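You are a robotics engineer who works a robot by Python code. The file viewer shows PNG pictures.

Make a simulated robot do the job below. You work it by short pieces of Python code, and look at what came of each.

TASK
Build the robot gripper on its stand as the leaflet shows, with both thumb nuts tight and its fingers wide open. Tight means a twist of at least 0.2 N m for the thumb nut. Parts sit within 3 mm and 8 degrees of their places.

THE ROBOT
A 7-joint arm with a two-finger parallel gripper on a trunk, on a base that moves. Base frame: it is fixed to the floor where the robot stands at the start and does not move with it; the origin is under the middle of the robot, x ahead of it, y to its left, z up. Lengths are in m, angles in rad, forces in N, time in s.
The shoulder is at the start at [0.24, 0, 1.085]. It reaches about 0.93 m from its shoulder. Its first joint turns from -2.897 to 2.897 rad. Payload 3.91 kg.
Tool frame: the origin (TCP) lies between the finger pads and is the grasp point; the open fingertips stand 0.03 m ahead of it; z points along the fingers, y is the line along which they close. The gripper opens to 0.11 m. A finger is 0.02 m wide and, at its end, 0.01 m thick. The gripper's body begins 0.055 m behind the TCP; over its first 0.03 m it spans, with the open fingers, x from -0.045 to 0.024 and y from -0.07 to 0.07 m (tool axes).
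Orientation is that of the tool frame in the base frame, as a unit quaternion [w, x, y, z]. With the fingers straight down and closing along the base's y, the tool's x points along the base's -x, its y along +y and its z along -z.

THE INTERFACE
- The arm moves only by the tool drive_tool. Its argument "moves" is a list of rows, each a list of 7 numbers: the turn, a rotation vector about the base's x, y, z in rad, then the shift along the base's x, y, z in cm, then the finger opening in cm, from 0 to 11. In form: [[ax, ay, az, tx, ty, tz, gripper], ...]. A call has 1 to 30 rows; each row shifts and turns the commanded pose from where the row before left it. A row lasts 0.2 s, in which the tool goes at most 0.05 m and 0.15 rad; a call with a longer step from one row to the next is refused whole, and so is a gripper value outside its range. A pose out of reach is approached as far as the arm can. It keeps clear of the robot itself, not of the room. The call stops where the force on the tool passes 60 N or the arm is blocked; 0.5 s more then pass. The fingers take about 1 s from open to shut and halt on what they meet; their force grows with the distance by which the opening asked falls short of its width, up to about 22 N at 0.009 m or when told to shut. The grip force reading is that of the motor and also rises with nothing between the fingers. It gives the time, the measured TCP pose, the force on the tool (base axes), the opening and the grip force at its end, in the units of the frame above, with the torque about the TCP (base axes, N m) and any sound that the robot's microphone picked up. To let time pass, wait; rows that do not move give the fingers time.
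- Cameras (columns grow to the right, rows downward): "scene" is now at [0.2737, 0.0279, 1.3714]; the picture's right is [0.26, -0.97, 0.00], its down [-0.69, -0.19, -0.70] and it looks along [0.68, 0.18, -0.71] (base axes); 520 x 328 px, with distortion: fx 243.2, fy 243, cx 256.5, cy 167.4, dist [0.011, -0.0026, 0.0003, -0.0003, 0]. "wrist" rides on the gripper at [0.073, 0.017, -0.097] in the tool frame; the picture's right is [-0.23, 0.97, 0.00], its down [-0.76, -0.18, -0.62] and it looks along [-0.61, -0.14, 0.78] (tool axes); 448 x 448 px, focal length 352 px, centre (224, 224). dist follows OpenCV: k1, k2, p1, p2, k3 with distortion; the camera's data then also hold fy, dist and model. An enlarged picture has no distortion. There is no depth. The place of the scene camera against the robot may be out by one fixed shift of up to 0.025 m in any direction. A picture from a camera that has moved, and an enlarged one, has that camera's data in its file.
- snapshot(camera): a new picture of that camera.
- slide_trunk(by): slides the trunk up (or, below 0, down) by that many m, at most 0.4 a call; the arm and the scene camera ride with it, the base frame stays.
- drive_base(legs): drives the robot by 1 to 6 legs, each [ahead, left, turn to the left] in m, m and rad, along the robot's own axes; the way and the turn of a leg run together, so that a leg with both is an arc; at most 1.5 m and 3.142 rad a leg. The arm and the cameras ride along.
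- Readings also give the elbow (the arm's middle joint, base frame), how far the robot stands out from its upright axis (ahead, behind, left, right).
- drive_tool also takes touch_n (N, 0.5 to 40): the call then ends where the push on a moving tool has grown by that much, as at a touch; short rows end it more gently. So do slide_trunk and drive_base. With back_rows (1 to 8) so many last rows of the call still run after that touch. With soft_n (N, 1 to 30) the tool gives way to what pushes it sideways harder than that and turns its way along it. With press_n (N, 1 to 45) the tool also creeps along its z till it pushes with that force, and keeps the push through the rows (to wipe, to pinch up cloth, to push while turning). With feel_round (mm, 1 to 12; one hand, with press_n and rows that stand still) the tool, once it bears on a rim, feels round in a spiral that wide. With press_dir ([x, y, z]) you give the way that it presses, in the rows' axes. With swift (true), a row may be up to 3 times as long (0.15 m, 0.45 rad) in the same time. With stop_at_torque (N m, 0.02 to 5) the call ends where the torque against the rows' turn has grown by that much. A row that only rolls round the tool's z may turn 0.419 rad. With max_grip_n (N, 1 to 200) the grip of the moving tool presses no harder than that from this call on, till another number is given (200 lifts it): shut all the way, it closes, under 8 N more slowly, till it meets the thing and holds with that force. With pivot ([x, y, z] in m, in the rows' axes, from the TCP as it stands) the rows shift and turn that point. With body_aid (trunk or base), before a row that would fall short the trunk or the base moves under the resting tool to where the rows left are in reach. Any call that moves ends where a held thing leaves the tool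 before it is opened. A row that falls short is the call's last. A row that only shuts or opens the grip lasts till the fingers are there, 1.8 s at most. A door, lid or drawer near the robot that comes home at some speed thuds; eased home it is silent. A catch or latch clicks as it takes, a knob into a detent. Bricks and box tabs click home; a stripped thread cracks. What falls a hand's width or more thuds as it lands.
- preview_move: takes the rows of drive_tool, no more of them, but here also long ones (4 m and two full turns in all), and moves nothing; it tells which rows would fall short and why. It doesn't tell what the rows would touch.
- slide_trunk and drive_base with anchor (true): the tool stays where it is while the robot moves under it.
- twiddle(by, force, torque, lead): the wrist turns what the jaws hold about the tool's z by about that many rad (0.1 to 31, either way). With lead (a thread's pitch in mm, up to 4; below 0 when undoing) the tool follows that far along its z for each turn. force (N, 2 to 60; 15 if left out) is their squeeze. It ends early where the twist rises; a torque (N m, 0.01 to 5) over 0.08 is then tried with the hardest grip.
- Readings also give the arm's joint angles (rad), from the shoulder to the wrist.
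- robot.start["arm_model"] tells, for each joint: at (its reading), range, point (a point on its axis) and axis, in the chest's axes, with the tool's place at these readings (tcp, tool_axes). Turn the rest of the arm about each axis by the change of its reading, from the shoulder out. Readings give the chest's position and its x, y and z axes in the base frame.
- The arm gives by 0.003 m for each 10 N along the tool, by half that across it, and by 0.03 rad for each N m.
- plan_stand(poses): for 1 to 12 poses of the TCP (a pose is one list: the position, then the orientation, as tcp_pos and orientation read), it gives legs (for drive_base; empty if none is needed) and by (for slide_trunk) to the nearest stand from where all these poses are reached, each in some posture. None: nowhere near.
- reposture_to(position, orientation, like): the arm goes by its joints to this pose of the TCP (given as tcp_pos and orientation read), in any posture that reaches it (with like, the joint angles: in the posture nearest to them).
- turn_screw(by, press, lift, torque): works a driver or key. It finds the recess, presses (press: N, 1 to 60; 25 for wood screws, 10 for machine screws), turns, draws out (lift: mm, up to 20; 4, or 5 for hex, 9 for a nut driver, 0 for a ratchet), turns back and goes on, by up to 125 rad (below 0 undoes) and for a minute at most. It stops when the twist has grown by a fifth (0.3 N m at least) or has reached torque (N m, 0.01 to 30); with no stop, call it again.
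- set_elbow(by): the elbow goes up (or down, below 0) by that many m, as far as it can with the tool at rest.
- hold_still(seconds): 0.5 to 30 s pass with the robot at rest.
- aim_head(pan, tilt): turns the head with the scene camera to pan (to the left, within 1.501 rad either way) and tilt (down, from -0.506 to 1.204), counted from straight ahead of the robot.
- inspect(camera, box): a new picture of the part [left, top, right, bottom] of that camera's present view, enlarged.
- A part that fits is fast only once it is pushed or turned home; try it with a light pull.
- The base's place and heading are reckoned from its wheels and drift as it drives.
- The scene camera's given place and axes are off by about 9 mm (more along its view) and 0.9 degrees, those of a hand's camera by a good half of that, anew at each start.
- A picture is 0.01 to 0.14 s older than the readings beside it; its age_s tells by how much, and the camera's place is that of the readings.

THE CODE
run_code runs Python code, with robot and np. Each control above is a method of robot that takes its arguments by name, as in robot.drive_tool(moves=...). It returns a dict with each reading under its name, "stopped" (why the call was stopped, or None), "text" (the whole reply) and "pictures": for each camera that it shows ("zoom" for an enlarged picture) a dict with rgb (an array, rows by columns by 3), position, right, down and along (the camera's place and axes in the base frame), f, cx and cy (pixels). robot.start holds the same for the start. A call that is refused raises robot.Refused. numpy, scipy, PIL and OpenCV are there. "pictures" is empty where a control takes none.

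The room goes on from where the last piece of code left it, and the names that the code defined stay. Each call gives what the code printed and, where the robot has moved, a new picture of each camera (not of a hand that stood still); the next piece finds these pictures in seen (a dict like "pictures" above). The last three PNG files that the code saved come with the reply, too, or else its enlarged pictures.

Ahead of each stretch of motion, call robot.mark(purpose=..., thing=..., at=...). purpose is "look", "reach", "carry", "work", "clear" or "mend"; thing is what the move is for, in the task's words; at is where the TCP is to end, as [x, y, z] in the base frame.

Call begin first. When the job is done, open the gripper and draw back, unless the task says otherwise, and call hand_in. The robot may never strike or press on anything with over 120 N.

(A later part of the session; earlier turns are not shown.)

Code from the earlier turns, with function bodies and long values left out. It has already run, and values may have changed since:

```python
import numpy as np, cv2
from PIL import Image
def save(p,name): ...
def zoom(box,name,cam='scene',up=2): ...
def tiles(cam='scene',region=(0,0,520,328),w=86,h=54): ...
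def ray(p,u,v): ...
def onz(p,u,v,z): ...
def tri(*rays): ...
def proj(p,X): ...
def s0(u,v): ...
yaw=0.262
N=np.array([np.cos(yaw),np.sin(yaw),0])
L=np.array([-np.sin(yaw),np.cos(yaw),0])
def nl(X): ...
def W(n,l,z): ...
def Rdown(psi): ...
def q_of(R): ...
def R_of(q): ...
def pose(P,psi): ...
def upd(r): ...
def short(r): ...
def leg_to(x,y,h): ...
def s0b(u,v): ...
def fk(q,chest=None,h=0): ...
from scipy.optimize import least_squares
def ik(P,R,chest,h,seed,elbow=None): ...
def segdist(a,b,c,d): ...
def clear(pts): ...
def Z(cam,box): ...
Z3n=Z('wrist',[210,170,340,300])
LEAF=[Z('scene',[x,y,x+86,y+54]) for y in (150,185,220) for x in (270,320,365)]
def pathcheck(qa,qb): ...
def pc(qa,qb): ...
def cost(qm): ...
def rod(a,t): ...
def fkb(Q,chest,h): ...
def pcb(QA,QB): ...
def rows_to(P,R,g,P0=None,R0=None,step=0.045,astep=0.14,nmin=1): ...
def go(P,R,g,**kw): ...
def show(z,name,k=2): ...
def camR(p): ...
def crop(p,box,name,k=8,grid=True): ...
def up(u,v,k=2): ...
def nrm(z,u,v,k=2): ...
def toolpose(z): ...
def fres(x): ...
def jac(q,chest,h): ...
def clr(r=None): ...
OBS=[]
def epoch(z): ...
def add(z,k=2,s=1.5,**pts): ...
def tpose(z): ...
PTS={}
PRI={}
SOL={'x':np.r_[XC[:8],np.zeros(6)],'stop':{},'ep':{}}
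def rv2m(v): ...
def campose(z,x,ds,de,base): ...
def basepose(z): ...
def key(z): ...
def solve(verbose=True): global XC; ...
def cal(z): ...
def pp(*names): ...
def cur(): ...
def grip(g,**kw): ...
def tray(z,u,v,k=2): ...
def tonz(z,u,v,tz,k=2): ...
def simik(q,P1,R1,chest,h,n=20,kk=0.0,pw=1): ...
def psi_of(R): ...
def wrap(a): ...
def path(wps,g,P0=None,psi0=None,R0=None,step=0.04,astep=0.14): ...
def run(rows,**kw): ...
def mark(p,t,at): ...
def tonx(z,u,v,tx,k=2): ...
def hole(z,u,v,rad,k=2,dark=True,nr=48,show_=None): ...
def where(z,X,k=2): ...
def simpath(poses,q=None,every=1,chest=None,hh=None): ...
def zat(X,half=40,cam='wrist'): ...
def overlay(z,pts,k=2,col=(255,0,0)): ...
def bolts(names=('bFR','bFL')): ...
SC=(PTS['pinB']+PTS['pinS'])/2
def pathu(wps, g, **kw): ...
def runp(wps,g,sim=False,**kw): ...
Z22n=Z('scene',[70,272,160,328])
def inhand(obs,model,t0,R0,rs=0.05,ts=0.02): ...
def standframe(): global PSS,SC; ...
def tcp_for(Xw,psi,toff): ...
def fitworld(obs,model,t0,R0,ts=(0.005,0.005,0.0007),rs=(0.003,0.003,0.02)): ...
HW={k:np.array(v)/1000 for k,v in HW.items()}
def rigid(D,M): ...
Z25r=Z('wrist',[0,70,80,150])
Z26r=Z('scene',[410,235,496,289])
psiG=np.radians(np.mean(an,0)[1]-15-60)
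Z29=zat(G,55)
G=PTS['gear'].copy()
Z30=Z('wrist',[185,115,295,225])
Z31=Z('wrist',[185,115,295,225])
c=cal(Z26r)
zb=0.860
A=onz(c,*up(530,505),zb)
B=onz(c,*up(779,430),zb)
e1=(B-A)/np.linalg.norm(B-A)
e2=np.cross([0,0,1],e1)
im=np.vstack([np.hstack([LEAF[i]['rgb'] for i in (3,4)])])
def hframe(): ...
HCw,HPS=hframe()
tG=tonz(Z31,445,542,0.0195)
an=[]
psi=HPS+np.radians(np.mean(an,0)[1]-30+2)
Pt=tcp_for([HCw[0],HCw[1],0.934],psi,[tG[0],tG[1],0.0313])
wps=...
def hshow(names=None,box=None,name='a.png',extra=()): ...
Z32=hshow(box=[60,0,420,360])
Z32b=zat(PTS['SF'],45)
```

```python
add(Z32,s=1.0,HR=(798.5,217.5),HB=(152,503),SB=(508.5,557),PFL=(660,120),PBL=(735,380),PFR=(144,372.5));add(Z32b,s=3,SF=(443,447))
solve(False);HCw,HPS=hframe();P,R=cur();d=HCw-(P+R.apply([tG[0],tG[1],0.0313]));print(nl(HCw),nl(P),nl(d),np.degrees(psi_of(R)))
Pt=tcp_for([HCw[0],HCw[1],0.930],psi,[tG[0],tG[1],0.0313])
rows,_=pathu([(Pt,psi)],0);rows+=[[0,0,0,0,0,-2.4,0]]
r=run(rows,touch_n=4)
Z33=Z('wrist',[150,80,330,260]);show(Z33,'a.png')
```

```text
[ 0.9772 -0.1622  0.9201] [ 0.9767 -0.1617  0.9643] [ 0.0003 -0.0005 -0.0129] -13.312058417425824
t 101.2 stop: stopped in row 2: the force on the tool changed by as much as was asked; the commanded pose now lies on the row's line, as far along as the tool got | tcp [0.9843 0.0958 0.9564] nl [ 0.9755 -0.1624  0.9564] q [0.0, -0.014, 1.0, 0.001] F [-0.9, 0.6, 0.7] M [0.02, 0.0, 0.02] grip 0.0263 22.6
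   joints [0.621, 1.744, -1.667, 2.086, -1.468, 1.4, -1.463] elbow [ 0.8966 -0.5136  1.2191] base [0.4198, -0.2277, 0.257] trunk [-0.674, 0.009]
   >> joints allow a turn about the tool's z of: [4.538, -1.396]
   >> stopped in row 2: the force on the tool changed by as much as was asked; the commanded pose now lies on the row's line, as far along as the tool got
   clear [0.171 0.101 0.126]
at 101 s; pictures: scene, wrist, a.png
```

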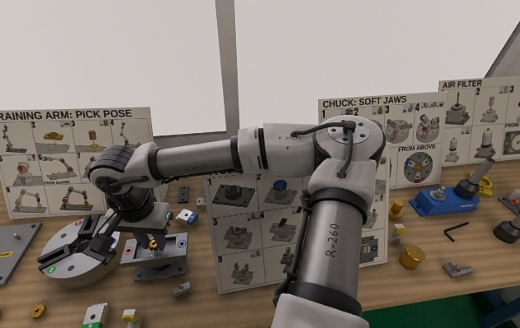

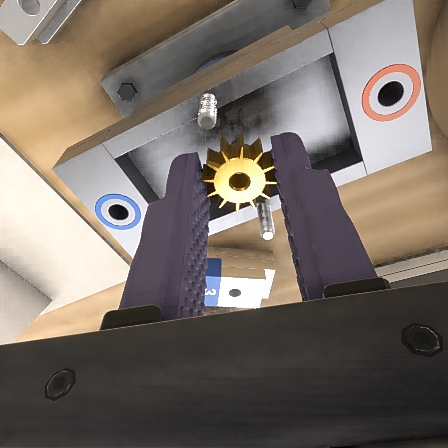

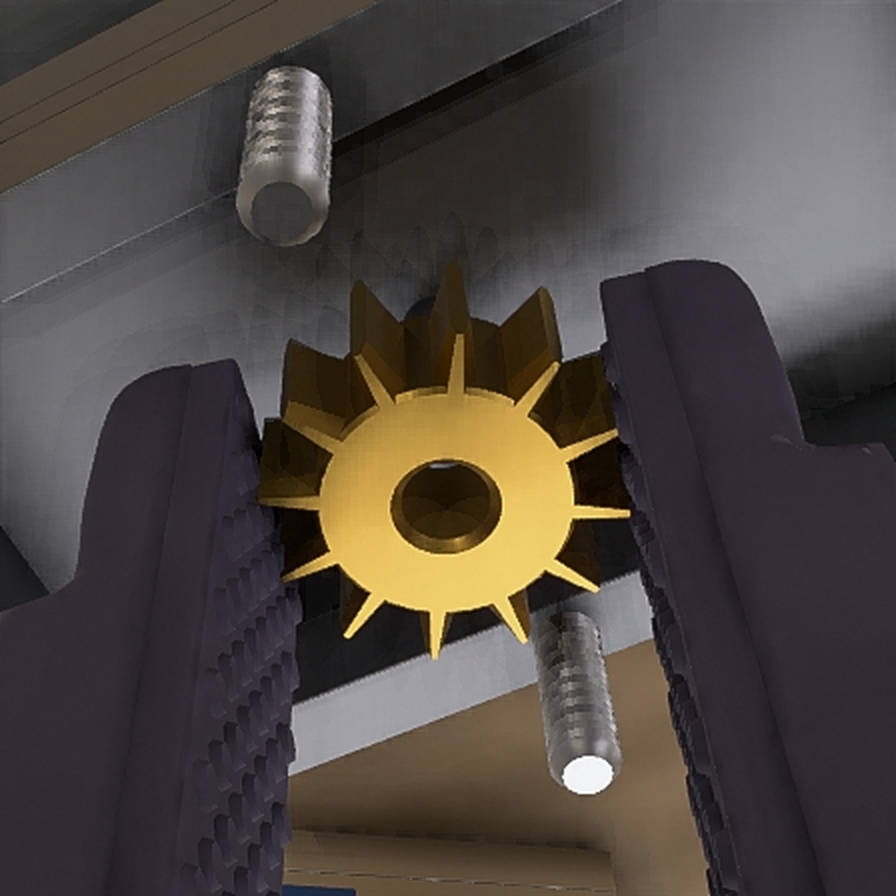

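```python
Z33b=hshow(box=[50,0,430,380],name='a.png')
o={}
for n,rad in(('HR',31),('HB',24)):
    o[n],info=hole(Z33b,*where(Z33b,PTS[n]),rad);print(n,where(Z33b,PTS[n]),o[n],info)
add(Z33b,s=1.0,**o);add(Z33,s=1.5,SF=(283,212),SB=(587.5,774))
solve(False);HCw,HPS=hframe();P,R=cur();tG2=tonz(Z33,446,506,0.0195);print(tG2);d=HCw-(P+R.apply([tG[0],tG[1],0.0313]));print(nl(HCw),nl(P),nl(d),np.degrees(psi_of(R)),SOL['stop'][key(Z33)])
```

```text
{'HR': (808, 227), 'HB': (165, 504), 'HAx': (451, 401), 'SF': (374, 295), 'SB': (518, 560), 'CFL': (858, -25), 'CBL': (907, 358), 'CFR': (9, 404), 'CBR': (207, 622), 'PFL': (672, 129), 'PBL': (741, 384), 'PFR': (156, 378), 'PBR': (294, 558)}
HR [808.0574 226.2213] (803.4923095703125, 221.19097900390625) (50.9, 68.8, 0.12)
HB [165.3395 503.9307] (161.38966369628906, 500.6031799316406) (35.9, 48.4, 0.28)
[-0.0001  0.      0.0195]
[ 0.9768 -0.1623  0.92  ] [ 0.9763 -0.1626  0.9563] [ 0.0004  0.0002 -0.0049] -13.365971523891814 [0.0004 0.0003 0.0003 0.0003 0.     0.0001]
at 101 s; pictures: a.png
```

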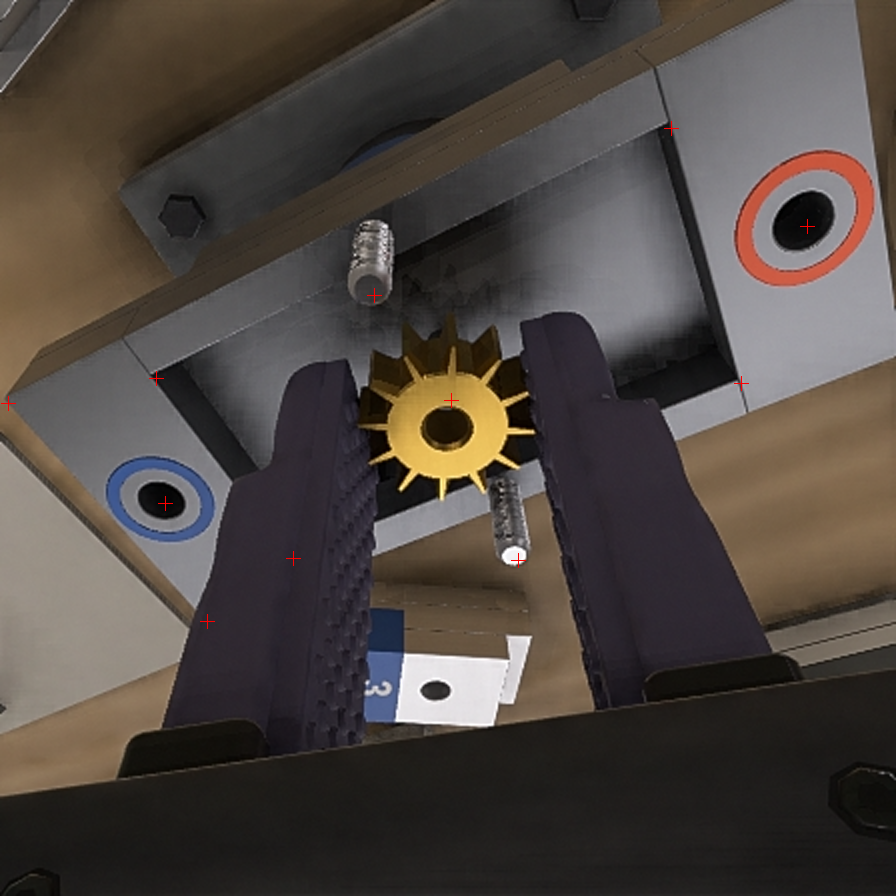

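```python
rows=[[0,0,0,float(d[0]*100),float(d[1]*100),-0.1,0],[0,0,0,0,0,-1.75,0]]
r=run(rows,touch_n=8)
Z34=Z('wrist',[150,80,330,260]);show(Z34,'a.png')
```

```text
t 102.4 stop: None | tcp [0.9856 0.0971 0.9384] nl [ 0.9771 -0.1615  0.9384] q [0.0, -0.014, 1.0, 0.001] F [-0.3, -1.1, 4.8] M [-0.04, 0.05, 0.02] grip 0.0263 21.8
   joints [0.613, 1.723, -1.703, 2.082, -1.503, 1.379, -1.459] elbow [ 0.8983 -0.5104  1.2081] base [0.4198, -0.2277, 0.257] trunk [-0.674, 0.009]
   >> joints allow a turn about the tool's z of: [4.538, -1.396]
   clear [0.164 0.092 0.126]
at 102 s; pictures: scene, wrist, a.png
```

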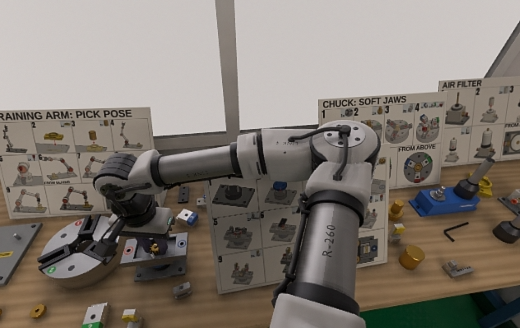

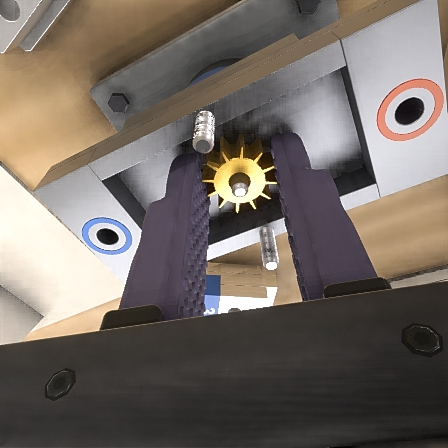

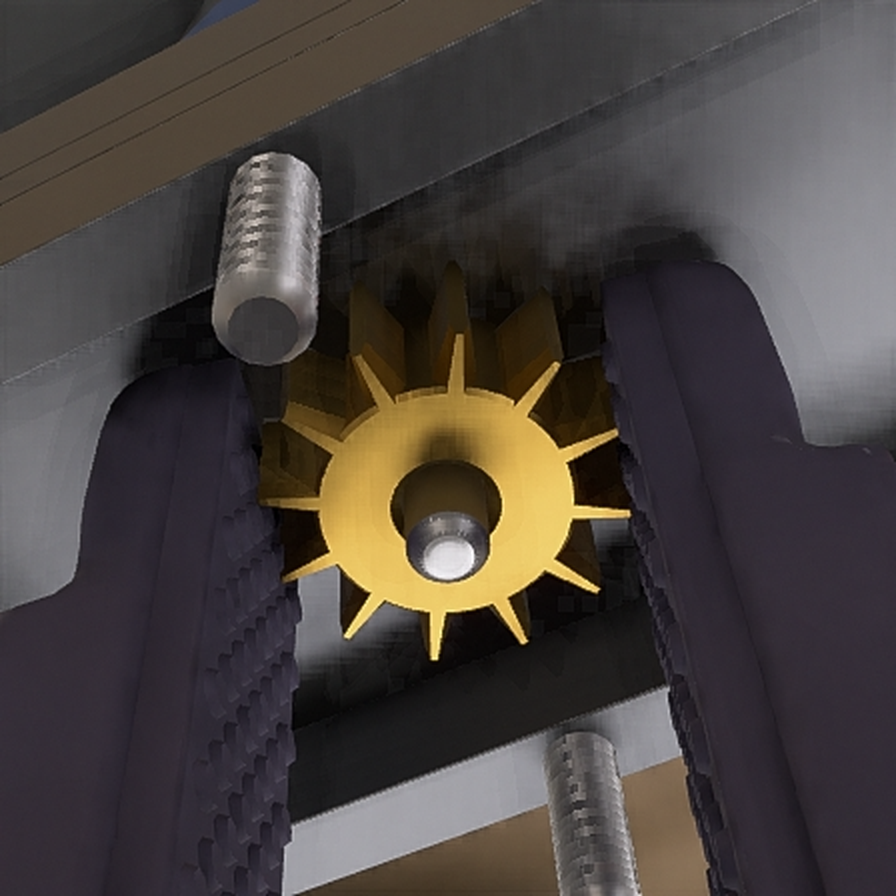

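```python
mark('clear','pinion',[HCw[0],HCw[1],1.0])
r=grip(3.5)
Z35=Z('wrist',[150,80,330,260])
R2=PTS['r2p'].copy();psiR=np.radians(-84.2-90)
mark('reach','rack (right)',[R2[0],R2[1],0.902])
P,R=cur()
wps=[([P[0],P[1],0.995],psi),(W(0.915,-0.19,1.05),-0.65),(W(0.865,-0.32,1.06),-1.2),(W(0.855,-0.60,1.06),-2.2),(W(0.855,-0.82,1.03),-2.85),([R2[0],R2[1],0.97],psiR)]
gs=[3.5]*4+[2.8]
rows=runp(wps,gs,sim=4,step=0.045)
r=runp(wps,gs,step=0.045)
Z36=zat(R2+W(-0.008,-0.022,-0.015),80);show(Z36,'a.png');Z36s=zat([SC[0],SC[1],0.915],43,'scene');show(Z36s,'b.png')
```

```text
t 104.0 stop: None | tcp [0.9857 0.0972 0.9384] nl [ 0.9772 -0.1614  0.9384] q [0.0, -0.014, 1.0, 0.001] F [-0.4, 0.2, 0.2] M [-0.05, 0.0, -0.01] grip 0.035 0.0
   joints [0.613, 1.724, -1.702, 2.082, -1.501, 1.379, -1.459] elbow [ 0.898  -0.5089  1.2089] base [0.4198, -0.2277, 0.257] trunk [-0.674, 0.008]
   >> mean force: [-0.29, -0.17, -0.15]
   >> joints allow a turn about the tool's z of: [4.538, -1.396]
[ 0.63  1.77 -1.61  2.08 -1.42  1.44 -1.47] el [ 0.89 -0.51  1.23] tcp [ 0.977 -0.162  0.982] [0.179 0.116 0.127] cam 0.214
[ 0.8   1.86 -1.4   2.29 -1.24  1.5  -0.94] el [ 0.85 -0.56  1.27] tcp [ 0.91  -0.198  1.052] [0.239 0.196 0.116] cam 0.261
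[ 1.31  1.81 -1.25  2.5  -1.18  1.56 -0.67] el [ 0.71 -0.66  1.25] tcp [ 0.862 -0.332  1.06 ] [0.355 0.226 0.124] cam 0.209
[ 1.75  1.76 -1.28  2.42 -1.23  1.62 -0.65] el [ 0.56 -0.68  1.24] tcp [ 0.853 -0.477  1.06 ] [0.406 0.234 0.18 ] cam 0.165
[ 1.93  1.76 -1.39  2.1  -1.31  1.63 -0.63] el [ 0.5  -0.67  1.23] tcp [ 0.854 -0.64   1.059] [0.406 0.234 0.144] cam 0.131
[ 1.87  1.74 -1.54  1.6  -1.4   1.6  -0.6 ] el [ 0.52 -0.68  1.22] tcp [ 0.855 -0.81   1.034] [0.406 0.245 0.153] cam 0.14
[ 1.8   1.66 -1.64  1.43 -1.47  1.52 -0.49] el [ 0.54 -0.69  1.19] tcp [ 0.858 -0.857  0.97 ] [0.406 0.24  0.167] cam 0.177
23 every row is in reach
t 109.1 stop: None | tcp [ 1.0492 -0.6065  0.9688] nl [ 0.8563 -0.8576  0.9688] q [-0.003, 0.984, 0.181, 0.002] F [0.2, 0.2, 0.7] M [-0.05, 0.0, 0.02] grip 0.0277 0.1
   joints [1.806, 1.674, -1.651, 1.426, -1.449, 1.504, -0.492] elbow [ 0.5365 -0.6894  1.1927] base [0.4198, -0.2277, 0.257] trunk [-0.674, 0.008]
   >> joints allow a turn about the tool's z of: [3.491, -2.443]
   clear [0.405 0.242 0.167]
at 109 s; pictures: scene, wrist, a.png, b.png
```

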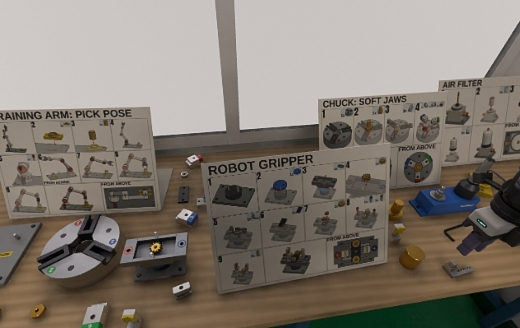

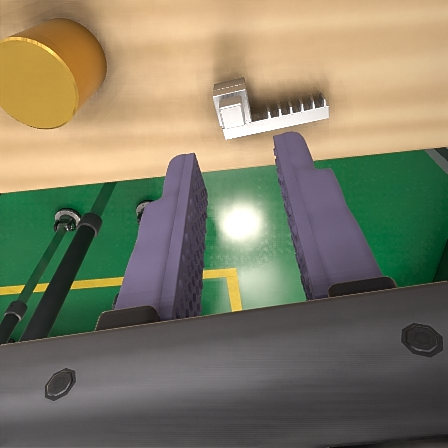

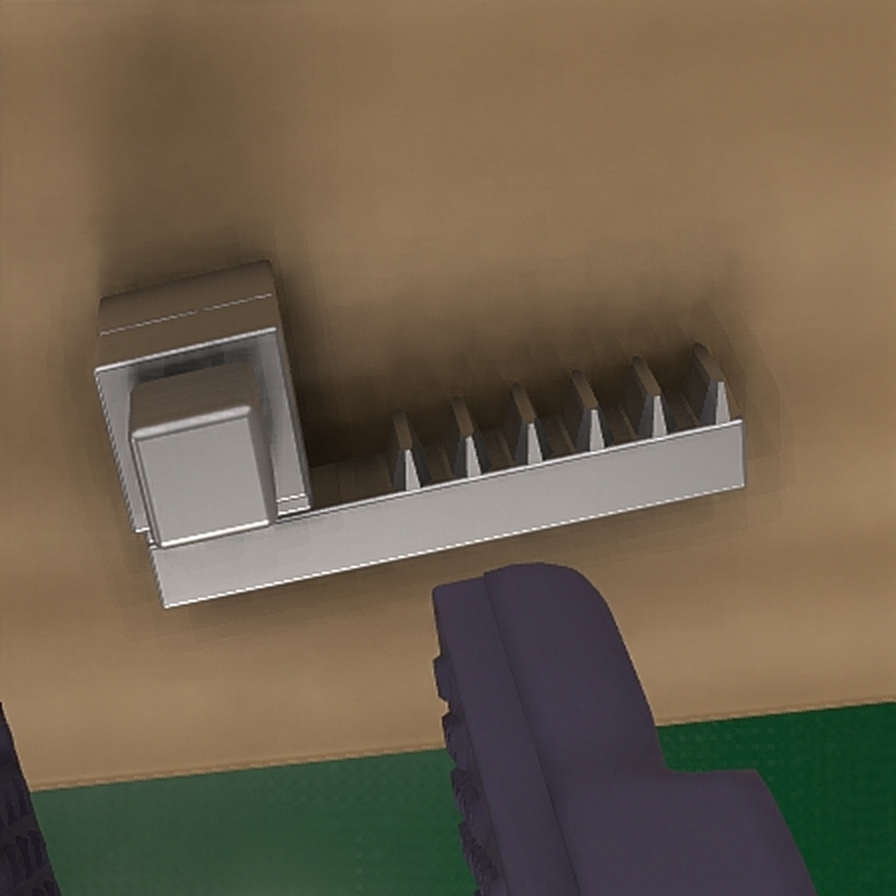

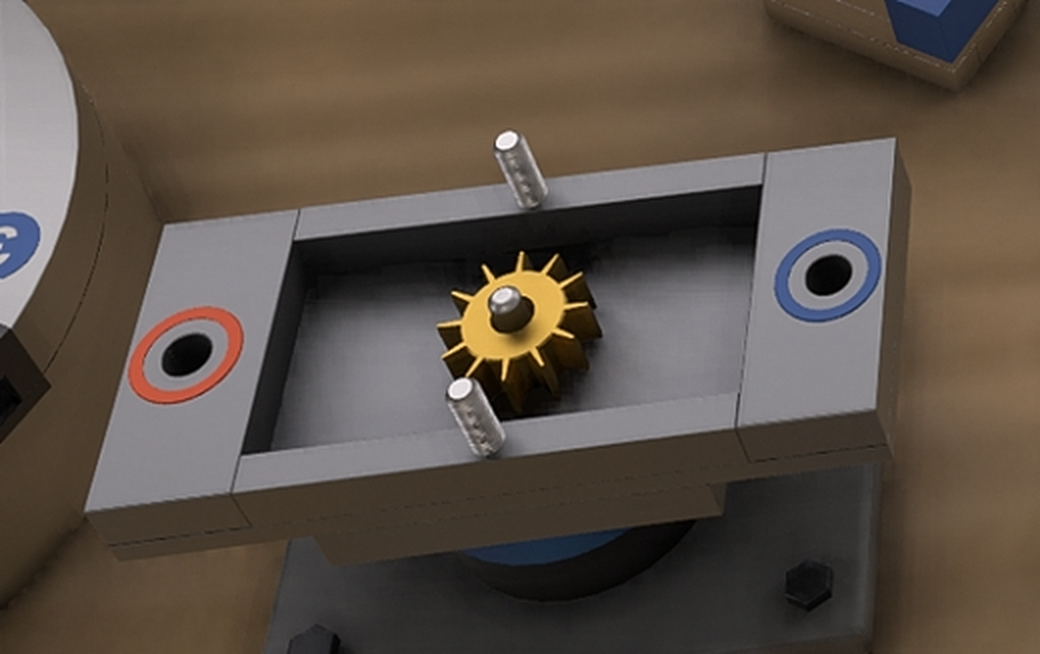

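```python
add(Z36,r2a=(165,607),r2c=(96,371),r2d=(100,334),r2p=(204,478),r2g=(745,486),r2h=(742,420),r2f=(310,508),r2b=(136,530),r2z=(101,297),t1=(408,449),t2=(469,436),t3=(531,421),t4=(594,407),t5=(657,394),t6=(721,379))
add(Z26r,r2g=(779,430),r2h=(749,396),r2z=(383,391),t1=(598,416),t2=(622,408),t3=(648,400),t4=(672,393),t5=(697,386),t6=(721,379));add(Z25r,r2z=(584,517))
PRI['r2z']=(0.8502,0.0004)
solve();A=PTS['r2a'];e1=PTS['r2g']-A;e1[2]=0;e1/=np.linalg.norm(e1);e2=np.cross([0,0,1],e1);print(np.degrees(np.arctan2(e1@L,e1@N)))
for n in ('r2a','r2b','r2c','r2d','r2e','r2f','r2g','r2h','r2z','r2p','t1','t2','t3','t4','t5','t6'): X=PTS[n]-A;print(n,np.round([X@e1*1000,X@e2*1000,(PTS[n][2]-0.85)*1000],1))
c=cal(Z36)
for uv in [(133,436),(251,406),(274,523),(157,547)]: X=onz(c,*up(*uv),PTS['r2p'][2])-A;print(np.round([X@e1*1000,X@e2*1000],1))
X=onz(c,*up(275,328),PTS['r2c'][2])-A;print(np.round([X@e1*1000,X@e2*1000],1))
c=cal(Z36s);HCw,HPS=hframe();an=[]
for uv in [(522,252),(557,255),(582,274),(587,305),(575,339),(541,364),(502,373),(443,356),(439,326),(451,291),(484,265)]:
    an.append(nl(onz(c,*up(*uv),0.919))[:2])
an=np.array(an);cc=least_squares(lambda p:np.linalg.norm(an-p[:2],axis=1)-p[2],[0.977,-0.162,0.014]).x;print(cc,np.round(np.degrees(np.arctan2(*(an-cc[:2]).T[::-1])+0.2618)%30-15,1))
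```

```text
rms 0.51 wrist [-0.0057 -0.0074  0.0074 -0.0034  0.0031 -0.0034  0.0097  0.0007] sd [0.0002 0.0001 0.0004 0.0008 0.0008 0.0008] scene [-0.0087  0.0052  0.0243 -0.0033  0.0039 -0.0091]
ep {0: array([ 0.0041, -0.0035, -0.0041]), 1: array([ 0.0041, -0.0035, -0.0041]), 2: array([ 0.001 , -0.0026, -0.0024]), 3: array([-0.0012, -0.0038, -0.0029]), 4: array([ 0.0005, -0.0033, -0.    ]), 5: array([0., 0., 0.])}
  big r2f ('wrist', 109.1) [-5.0242 -4.0163]
-84.32764295060507
r2a [ 0.   0.  11.7]
r2b [ 0.1 13.  21.6]
r2c [-0.2 29.2 21.8]
r2d [ 0.  29.3 11.7]
r2e [-0.2  6.9 11.8]
r2f [16.7 12.7 22.6]
r2g [61.1 -0.  11.7]
r2h [61.   7.1 12. ]
r2z [-0.1 29.4  0.3]
r2p [ 8.6 21.6 34.3]
t1 [27.9 11.3 11.7]
t2 [34.1 11.4 11.8]
t3 [40.4 11.5 11.9]
t4 [46.7 11.5 11.7]
t5 [52.9 11.4 11.7]
t6 [59.3 11.5 11.4]
[ 3.1 26.8]
[14.  27.2]
[14.  16.1]
[ 2.9 16.2]
[17.1 29.4]
[ 0.9782 -0.1619  0.0136] [ 1.6  1.  -0.5 -1.3 -0.7  0.  -0.7  2.3  3.5  2.5  2.3]
at 109 s; pictures: none, as the robot has not moved
```

```python
OBS[:]=[o for o in OBS if not(o[1]=='r2f')];solve(False)
A=PTS['r2a'];R2=A+0.0085*e1+0.0215*e2;psiR=np.arctan2(e1@L,e1@N)-np.pi/2
r=runp([([R2[0],R2[1],0.922],psiR)],2.4,step=0.03)
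Z37=zat(R2+W(-0.008,-0.022,0),95);Image.fromarray(overlay(Z37,[PTS[n] for n in ('r2p','r2a','r2g','r2h','r2c','t1','t6')])).save('a.png')
print({n:np.round(where(Z37,PTS[n])) for n in ('r2p','r2a','r2g','r2h','r2c','t1','t6')})
```

```text
t 110.0 stop: None | tcp [ 1.0475 -0.6044  0.9197] nl [ 0.8552 -0.8551  0.9197] q [0.002, 0.984, 0.181, 0.002] F [-0.3, 0.5, 0.5] M [-0.03, -0.01, -0.03] grip 0.0241 0.0
   joints [1.806, 1.618, -1.707, 1.442, -1.506, 1.438, -0.478] elbow [ 0.534  -0.6887  1.1721] base [0.4198, -0.2277, 0.257] trunk [-0.674, 0.008]
   >> joints allow a turn about the tool's z of: [3.491, -2.443]
   clear [0.405 0.22  0.152]
{'r2p': array([226., 509.]), 'r2a': array([177., 605.]), 'r2g': array([782., 487.]), 'r2h': array([783., 423.]), 'r2c': array([107., 385.]), 't1': array([433., 453.]), 't6': array([763., 382.])}
at 110 s; pictures: scene, wrist, a.png
```

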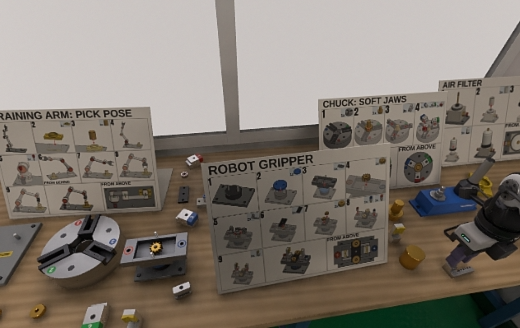

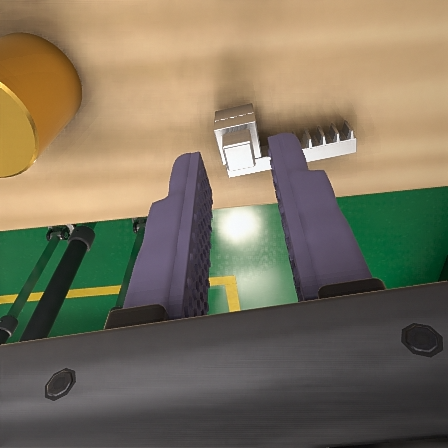

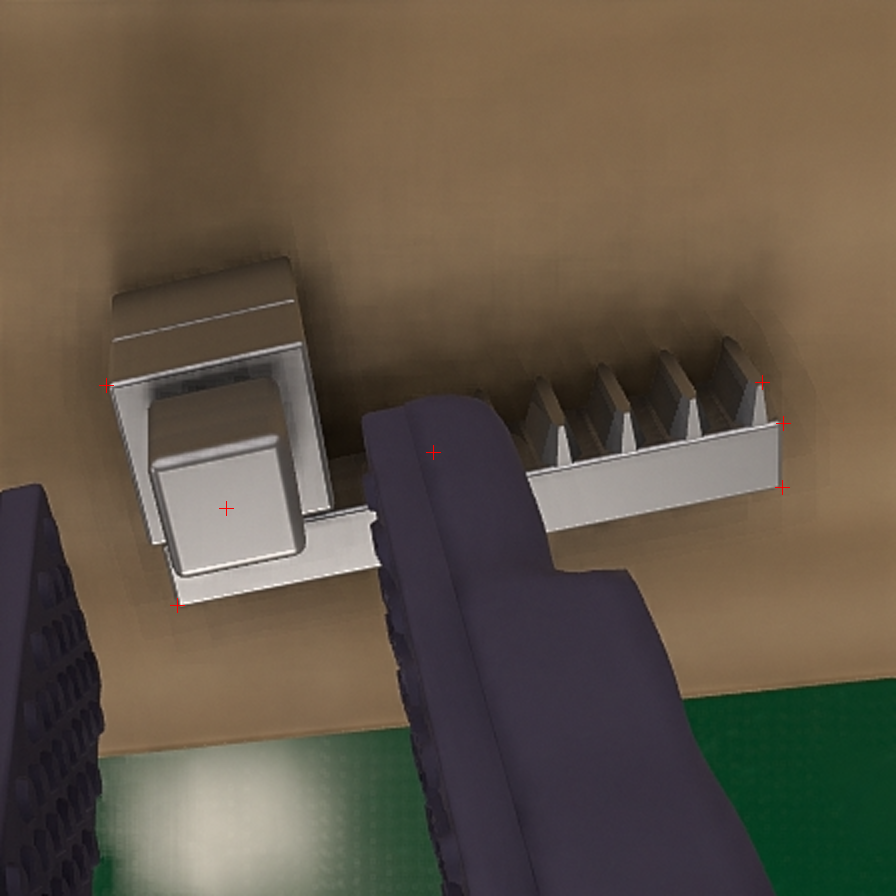

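```python
add(Z37,r2p=(228,506),r2a=(180,604),r2g=(780,487),r2h=(780,423),r2c=(111,385),t6=(759,383),r2z=(113,295));solve(False)
A=PTS['r2a'];R2=A+0.0085*e1+0.0215*e2;pp('r2c','r2p');print(nl(R2),nl(cur()[0]))
r=runp([([R2[0],R2[1],0.9033],psiR)],2.2,step=0.03,touch_n=3)
r=grip(0)
Z38=Z('wrist',[195,85,385,275])
if 0.008<r['grip_width']<0.0125:
    mark('carry','rack (right)',[SC[0],SC[1],0.96])
    r=run([[0,0,0,0,0,0.4,0],[0,0,0,0,0,1.0,0],[0,0,0,0,0,2.0,0],[0,0,0,0,0,3.0,0]])
Z39=Z('wrist',[195,85,385,275]);show(Z38,'a.png');show(Z39,'b.png')
```

```text
r2c [ 0.8635 -0.8462  0.8716] [0.3 0.3 0.4]
r2p [ 0.8568 -0.8556  0.8841] [0.3 0.3 0.4]
[ 0.8567 -0.8555  0.8616] [ 0.8562 -0.8548  0.9216]
t 111.4 stop: None | tcp [ 1.0497 -0.6037  0.9043] nl [ 0.8575 -0.855   0.9043] q [0.0, 0.984, 0.18, -0.003] F [0.2, -1.3, -0.4] M [-0.01, -0.01, 0.02] grip 0.0219 0.1
   joints [1.794, 1.597, -1.73, 1.426, -1.524, 1.422, -0.478] elbow [ 0.5402 -0.689   1.1627] base [0.4198, -0.2277, 0.257] trunk [-0.674, 0.008]
   >> joints allow a turn about the tool's z of: [3.491, -2.443]
   clear [0.405 0.212 0.149]
t 112.4 stop: None | tcp [ 1.0497 -0.6038  0.9044] nl [ 0.8575 -0.8551  0.9044] q [0.0, 0.984, 0.18, -0.003] F [-0.3, -0.7, -0.6] M [0.02, -0.02, -0.02] grip 0.0114 22.0
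   joints [1.794, 1.597, -1.73, 1.426, -1.524, 1.422, -0.478] elbow [ 0.5402 -0.689   1.1627] base [0.4198, -0.2277, 0.257] trunk [-0.674, 0.008]
   >> mean force: [0.18, 0.02, -0.06]
   >> joints allow a turn about the tool's z of: [3.491, -2.443]
t 113.8 stop: None | tcp [ 1.0498 -0.604   0.9673] nl [ 0.8575 -0.8553  0.9673] q [0.0, 0.984, 0.18, -0.003] F [0.3, 0.1, -1.8] M [0.02, 0.02, -0.01] grip 0.0114 22.3
   joints [1.803, 1.681, -1.662, 1.433, -1.45, 1.503, -0.483] elbow [ 0.5375 -0.6892  1.1978] base [0.4198, -0.2277, 0.257] trunk [-0.674, 0.008]
   >> joints allow a turn about the tool's z of: [3.491, -2.443]
   clear [0.405 0.238 0.165]
at 114 s; pictures: scene, wrist, a.png, b.png
```

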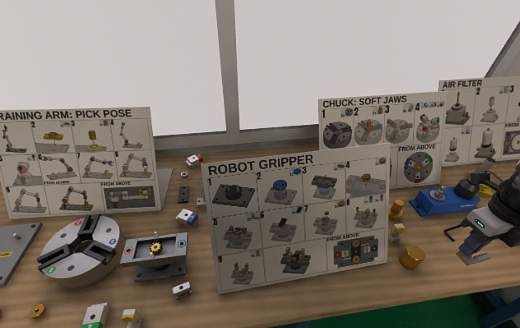

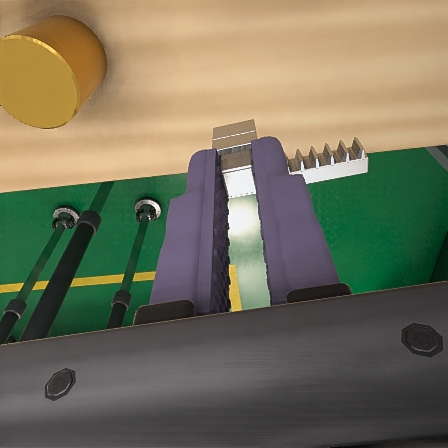

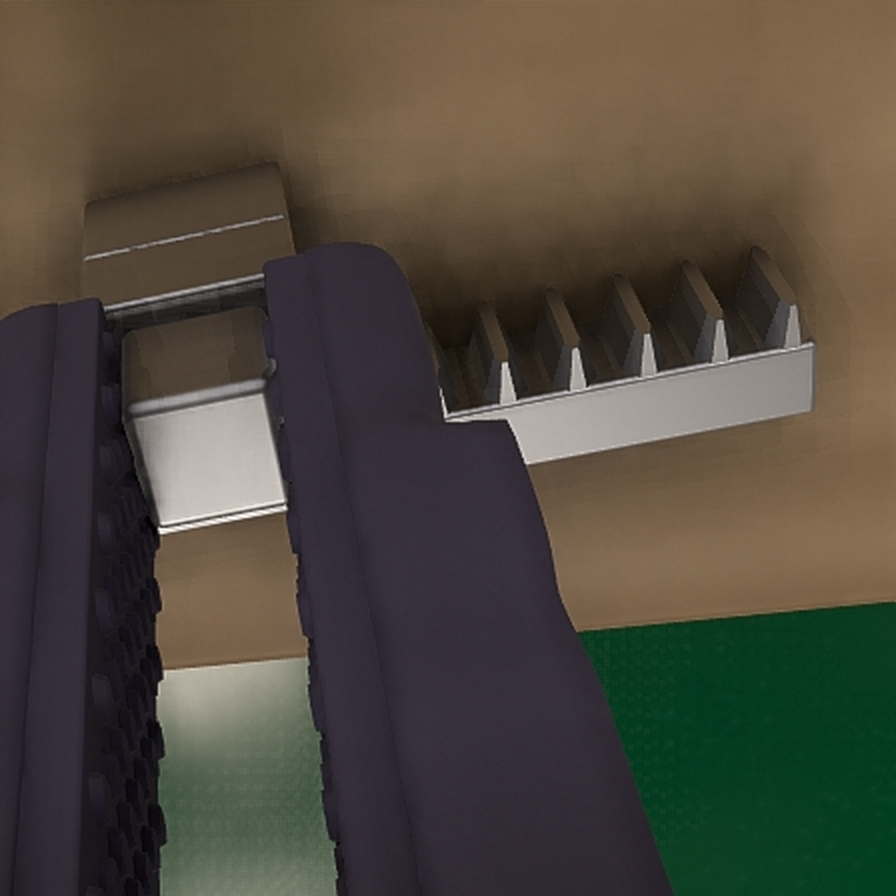

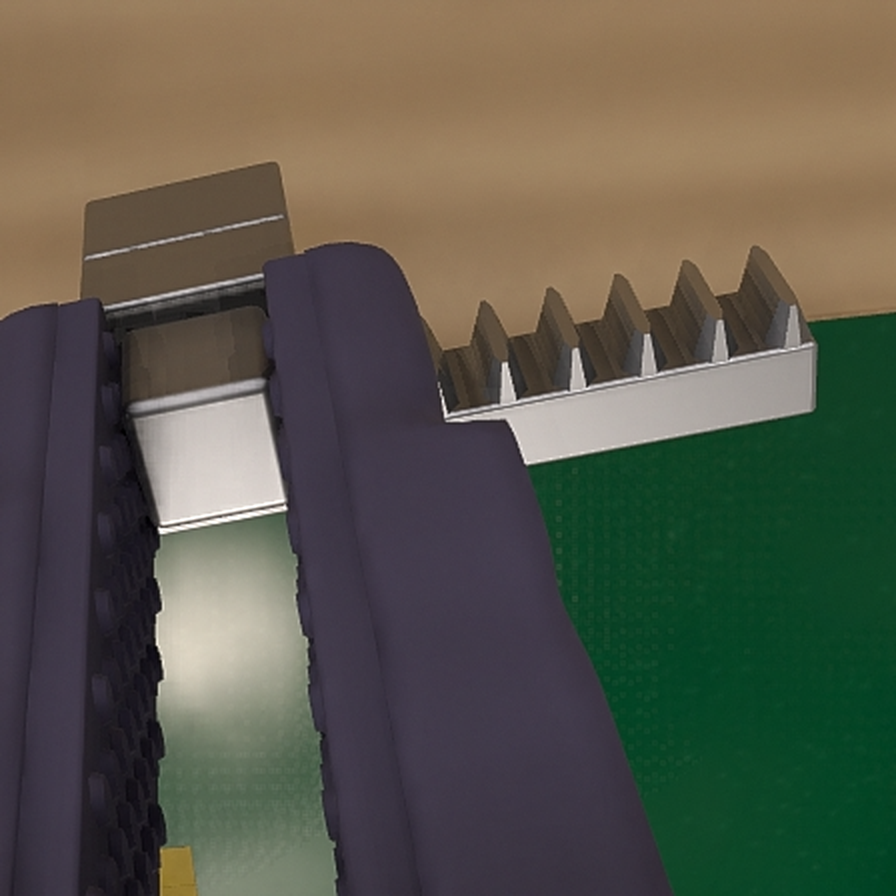

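```python
A=PTS['r2a'];e1=PTS['r2g']-A;e1[2]=0;e1/=np.linalg.norm(e1);e2=np.cross([0,0,1],e1)
RM={n:np.array([(PTS[n]-A)@e1-0.0085,(PTS[n]-A)@e2-0.0215,PTS[n][2]-0.85]) for n in ('r2a','r2b','r2c','r2d','r2e','r2g','r2h','r2z','r2p','t1','t2','t3','t4','t5','t6')}
for i in range(6): RM['t%d'%(i+1)]=np.array([0.02784+0.006283*i-0.0085,0.0114-0.0215,0.0116])
print({k:np.round(v*1000,1).tolist() for k,v in RM.items()})
RR0=np.array([[0,1,0],[1,0,0],[0,0,-1.]])
o=dict(r2g=(814,410),r2h=(814,343),t6=(794,304),t5=(721,319),t4=(649,333),t3=(577,347),t2=(504,361),r2d=(86,258),r2z=(86,203),r2p=(210,459))
tR,RRk=inhand([(Z39,n,uv) for n,uv in o.items()],RM,np.array([0,0,0.054]),RR0,rs=0.02)
def rack_target(side,z,off=0.0351):
    c,th=hframe();ax=rv2m([0,0,th+yaw])@np.array([0,side,0]);return np.array([*(c+ax*off)[:2],z]),th
X,th=rack_target(-1,0.927);psi=th
Pt=tcp_for(X,psi,tR);print(nl(Pt))
wps=[(W(0.855,-0.82,1.04),-2.85),(W(0.855,-0.60,1.07),-2.2),(W(0.862,-0.32,1.07),-1.2),(W(0.905,-0.19,1.06),-0.5),([Pt[0],Pt[1],1.015],psi),(Pt,psi)]
rows=runp(wps,0,sim=4,step=0.042)
```

```text
{'r2a': [-8.5, -21.5, 11.6], 'r2b': [-8.5, -8.5, 21.5], 'r2c': [-8.7, 7.7, 21.6], 'r2d': [-8.5, 7.8, 11.5], 'r2e': [-8.7, -14.5, 11.7], 'r2g': [52.6, -21.5, 11.6], 'r2h': [52.5, -14.4, 11.9], 'r2z': [-8.7, 7.9, 0.2], 'r2p': [0.1, 0.1, 34.1], 't1': [19.3, -10.1, 11.6], 't2': [25.6, -10.1, 11.6], 't3': [31.9, -10.1, 11.6], 't4': [38.2, -10.1, 11.6], 't5': [44.5, -10.1, 11.6], 't6': [50.8, -10.1, 11.6]}
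inhand t [-0.0001  0.      0.054 ] rot [-0.0051  0.0158 -0.0021] res [-0.7  0.1  0.8  0.8  0.6 -0.1  0.  -0.4 -0.6 -0.2 -0.7 -0.1  0.5 -0.1
 -0.4  0.9  0.2 -0.2  0.2 -0.5]
[ 0.9764 -0.1974  0.981 ]
[ 1.82  1.73 -1.61  1.47 -1.41  1.55 -0.54] el [ 0.53 -0.69  1.21] tcp [ 0.856 -0.843  1.006] [0.405 0.247 0.167] cam 0.167
[ 1.93  1.81 -1.45  1.91 -1.31  1.61 -0.65] el [ 0.5  -0.67  1.25] tcp [ 0.854 -0.706  1.064] [0.405 0.237 0.131] cam 0.128
[ 1.87  1.81 -1.31  2.29 -1.22  1.6  -0.66] el [ 0.52 -0.67  1.25] tcp [ 0.854 -0.545  1.07 ] [0.405 0.239 0.178] cam 0.153
[ 1.54  1.84 -1.22  2.5  -1.13  1.56 -0.66] el [ 0.63 -0.68  1.27] tcp [ 0.852 -0.389  1.07 ] [0.405 0.24  0.164] cam 0.194
[ 1.04  1.86 -1.28  2.42 -1.16  1.54 -0.79] el [ 0.79 -0.61  1.27] tcp [ 0.879 -0.261  1.069] [0.289 0.22  0.111] cam 0.247
[ 0.75  1.8  -1.36  2.27 -1.26  1.58 -1.2 ] el [ 0.87 -0.55  1.25] tcp [ 0.912 -0.189  1.057] [0.213 0.193 0.124] cam 0.268
[ 0.73  1.67 -1.55  2.13 -1.48  1.54 -1.75] el [ 0.88 -0.55  1.19] tcp [ 0.976 -0.197  0.981] [0.174 0.105 0.092] cam 0.177
25 every row is in reach
at 114 s; pictures: scene, wrist
```

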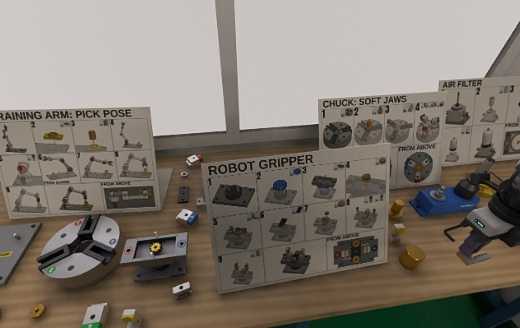

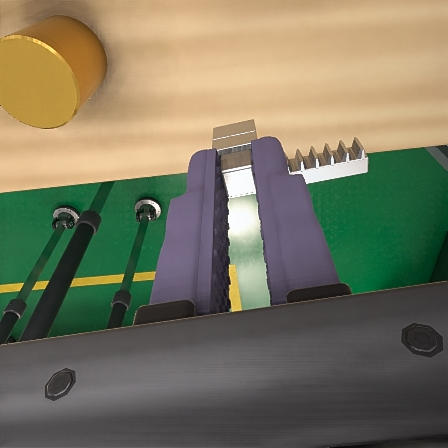

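```python
X,th=rack_target(-1,0.944);Pt=tcp_for(X,psi,tR)
wps=wps[:-2]+[([Pt[0],Pt[1],1.025],psi),(Pt,psi)]
r=runp(wps,0,step=0.042)
def hobs(box=(50,0,430,380),auto=(),name='a.png',extra=()):
    z=hshow(box=list(box),name=name,extra=extra);o={}
    for n in auto:
        uv=where(z,PTS[n]);rad=np.linalg.norm(where(z,PTS[n]+0.0042*L)-uv)*0.5+np.linalg.norm(where(z,PTS[n]+0.0042*N)-uv)*0.5
        o[n],info=hole(z,*uv,rad);print(n,uv,np.round(o[n],1),info)
    if o: add(z,s=1.0,**o)
    return z
Z40=hobs(box=(60,0,448,388));Z40r=Z('wrist',[195,85,385,275]);show(Z40r,'b.png')
```

```text
t 119.0 stop: None | tcp [0.9944 0.0628 0.9981] nl [ 0.9767 -0.1969  0.9981] q [0.0, -0.128, 0.992, -0.001] F [0.0, -0.9, -2.1] M [-0.01, 0.0, 0.02] grip 0.0114 22.0
   joints [0.728, 1.724, -1.534, 2.115, -1.417, 1.524, -1.754] elbow [ 0.8739 -0.5446  1.2149] base [0.4198, -0.2276, 0.257] trunk [-0.674, 0.008]
   >> joints allow a turn about the tool's z of: [4.887, -1.222]
   clear [0.186 0.117 0.092]
{'HR': (870, 167), 'HB': (296, 295), 'HAx': (575, 246), 'SF': (577, 124), 'SB': (596, 389), 'CFL': (963, -23), 'CBL': (905, 295), 'CFR': (199, 168), 'CBR': (287, 419), 'PFL': (802, 61), 'PBL': (783, 289), 'PFR': (335, 175), 'PBR': (385, 371)}
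at 119 s; pictures: scene, wrist, a.png, b.png
```

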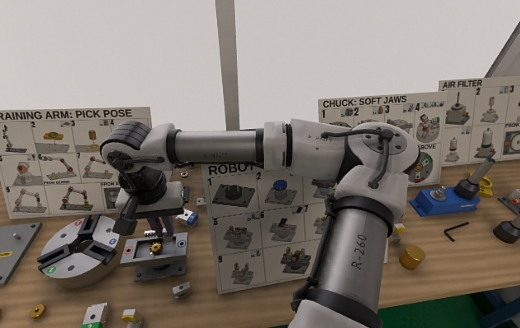

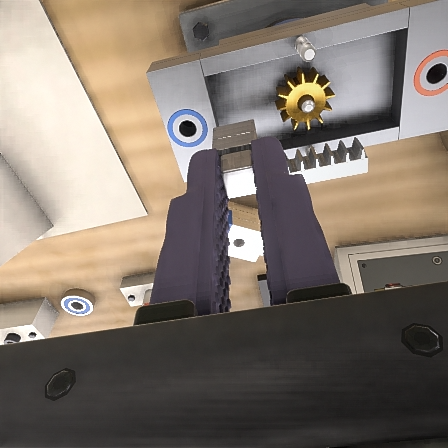

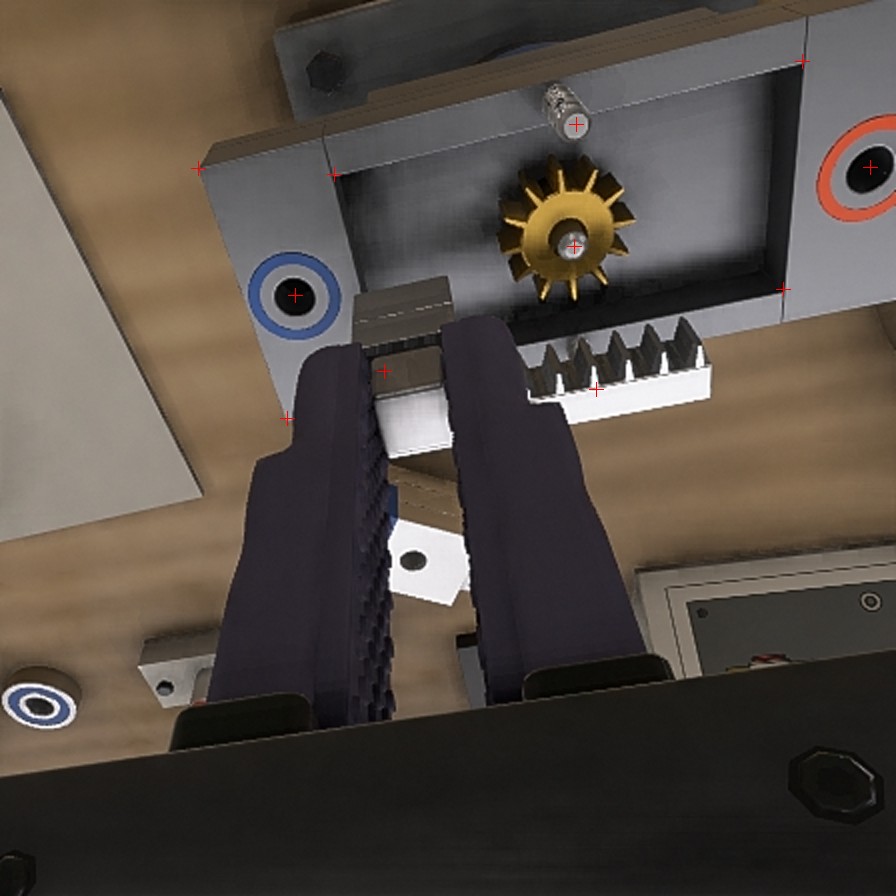

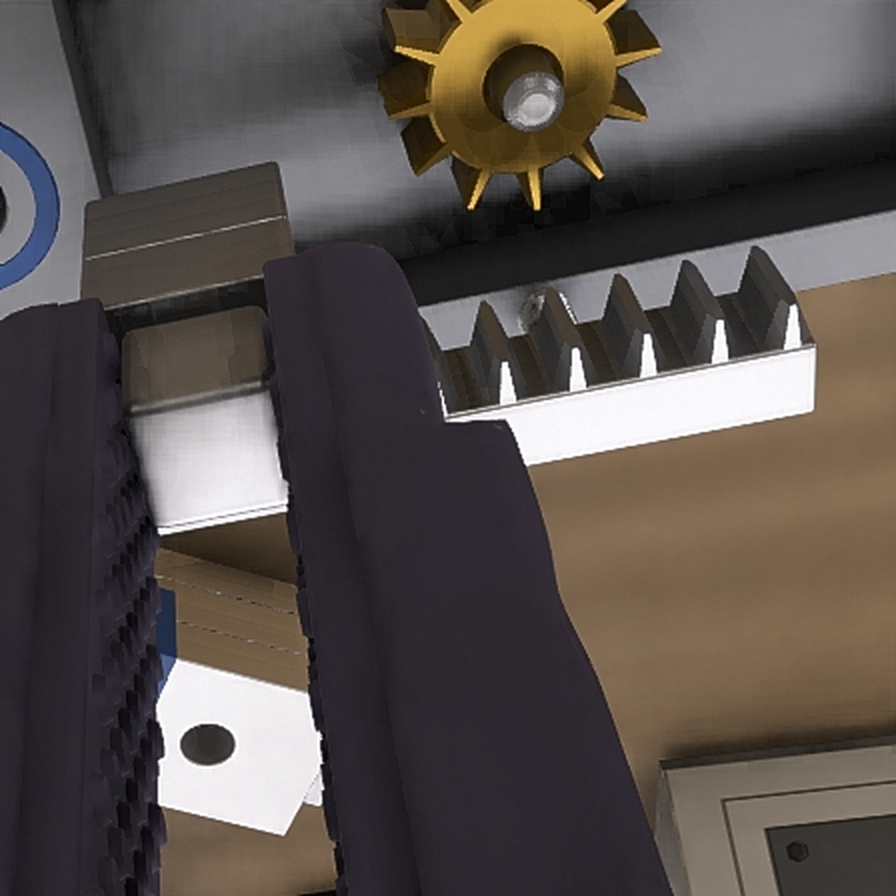

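```python
add(Z40,s=1.0,HB=(294.5,296.5),HR=(870,167.5),SF=(575,125),PFR=(335,175),PFL=(802.5,61),PBL=(783,290));add(Z40r,HAx=(533,106),j3=(208,745))
solve(False)
def rackstate(side):
    P,R=cur();c,th=hframe();Rh=rv2m([0,0,th+yaw]);out={}
    for n in ('r2a','r2g','r2z','t3','t4','r2p'): out[n]=Rh.T@(P+R.apply(RRk@RM[n]+tR)-c)*1000
    out['foot']=Rh.T@(P+R.apply(tR)-c)*1000
    for n in out: print(n,np.round(out[n],1),end='; ')
    print();return out
o=rackstate(-1)
c=cal(Z40r);ax=PTS['HAx']
print([round(np.degrees(np.arctan2(*nl(onz(c,*up(*uv),0.919)-ax)[1::-1])-hframe()[1]),1) for uv in [(470,209),(537,210),(603,178),(647,119),(661,49),(419,173),(389,115),(396,49)]])
X,th=rack_target(-1,0.9235);Pt=tcp_for(X,psi,tR);print(nl(Pt-cur()[0]))
r=runp([(Pt,th)],0,touch_n=3)
Z41=hobs(box=(60,0,448,388),auto=('HB',));Z41r=Z('wrist',[195,65,385,255]);show(Z41r,'b.png')
```

```text
r2a [ 22.2 -43.   35.1]; r2g [22.3 18.  35.4]; r2z [ -7.3 -43.2  24.3]; t3 [10.9 -2.6 35.5]; t4 [10.9  3.7 35.5]; r2p [  1.  -34.5  58. ]; foot [  0.5 -34.5  23.9]; 
[np.float64(-26.0), np.float64(2.3), np.float64(31.0), np.float64(59.3), np.float64(88.3), np.float64(-54.9), np.float64(-85.9), np.float64(-115.3)]
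[-0.0006 -0.0007 -0.0207]
t 120.4 stop: None | tcp [0.9932 0.0623 0.9788] nl [ 0.9754 -0.1971  0.9788] q [-0.002, -0.132, 0.991, -0.001] F [-0.1, -0.7, -1.4] M [0.01, -0.02, -0.02] grip 0.0114 22.5
   joints [0.726, 1.702, -1.576, 2.124, -1.459, 1.499, -1.754] elbow [ 0.8774 -0.5459  1.2047] base [0.4198, -0.2277, 0.257] trunk [-0.674, 0.008]
   >> joints allow a turn about the tool's z of: [4.887, -1.222]
   clear [0.18  0.104 0.092]
{'HR': (924, 209), 'HB': (291, 340), 'HAx': (598, 292), 'SF': (607, 165), 'SB': (620, 448), 'CFL': (1037, 3), 'CBL': (956, 344), 'CFR': (184, 204), 'CBR': (281, 469), 'PFL': (855, 93), 'PBL': (824, 337), 'PFR': (334, 212), 'PBR': (387, 420)}
HB [290.9133 340.3394] [288.  343.6] (39.6, 44.2, 0.19)
at 120 s; pictures: scene, wrist, a.png, b.png
```

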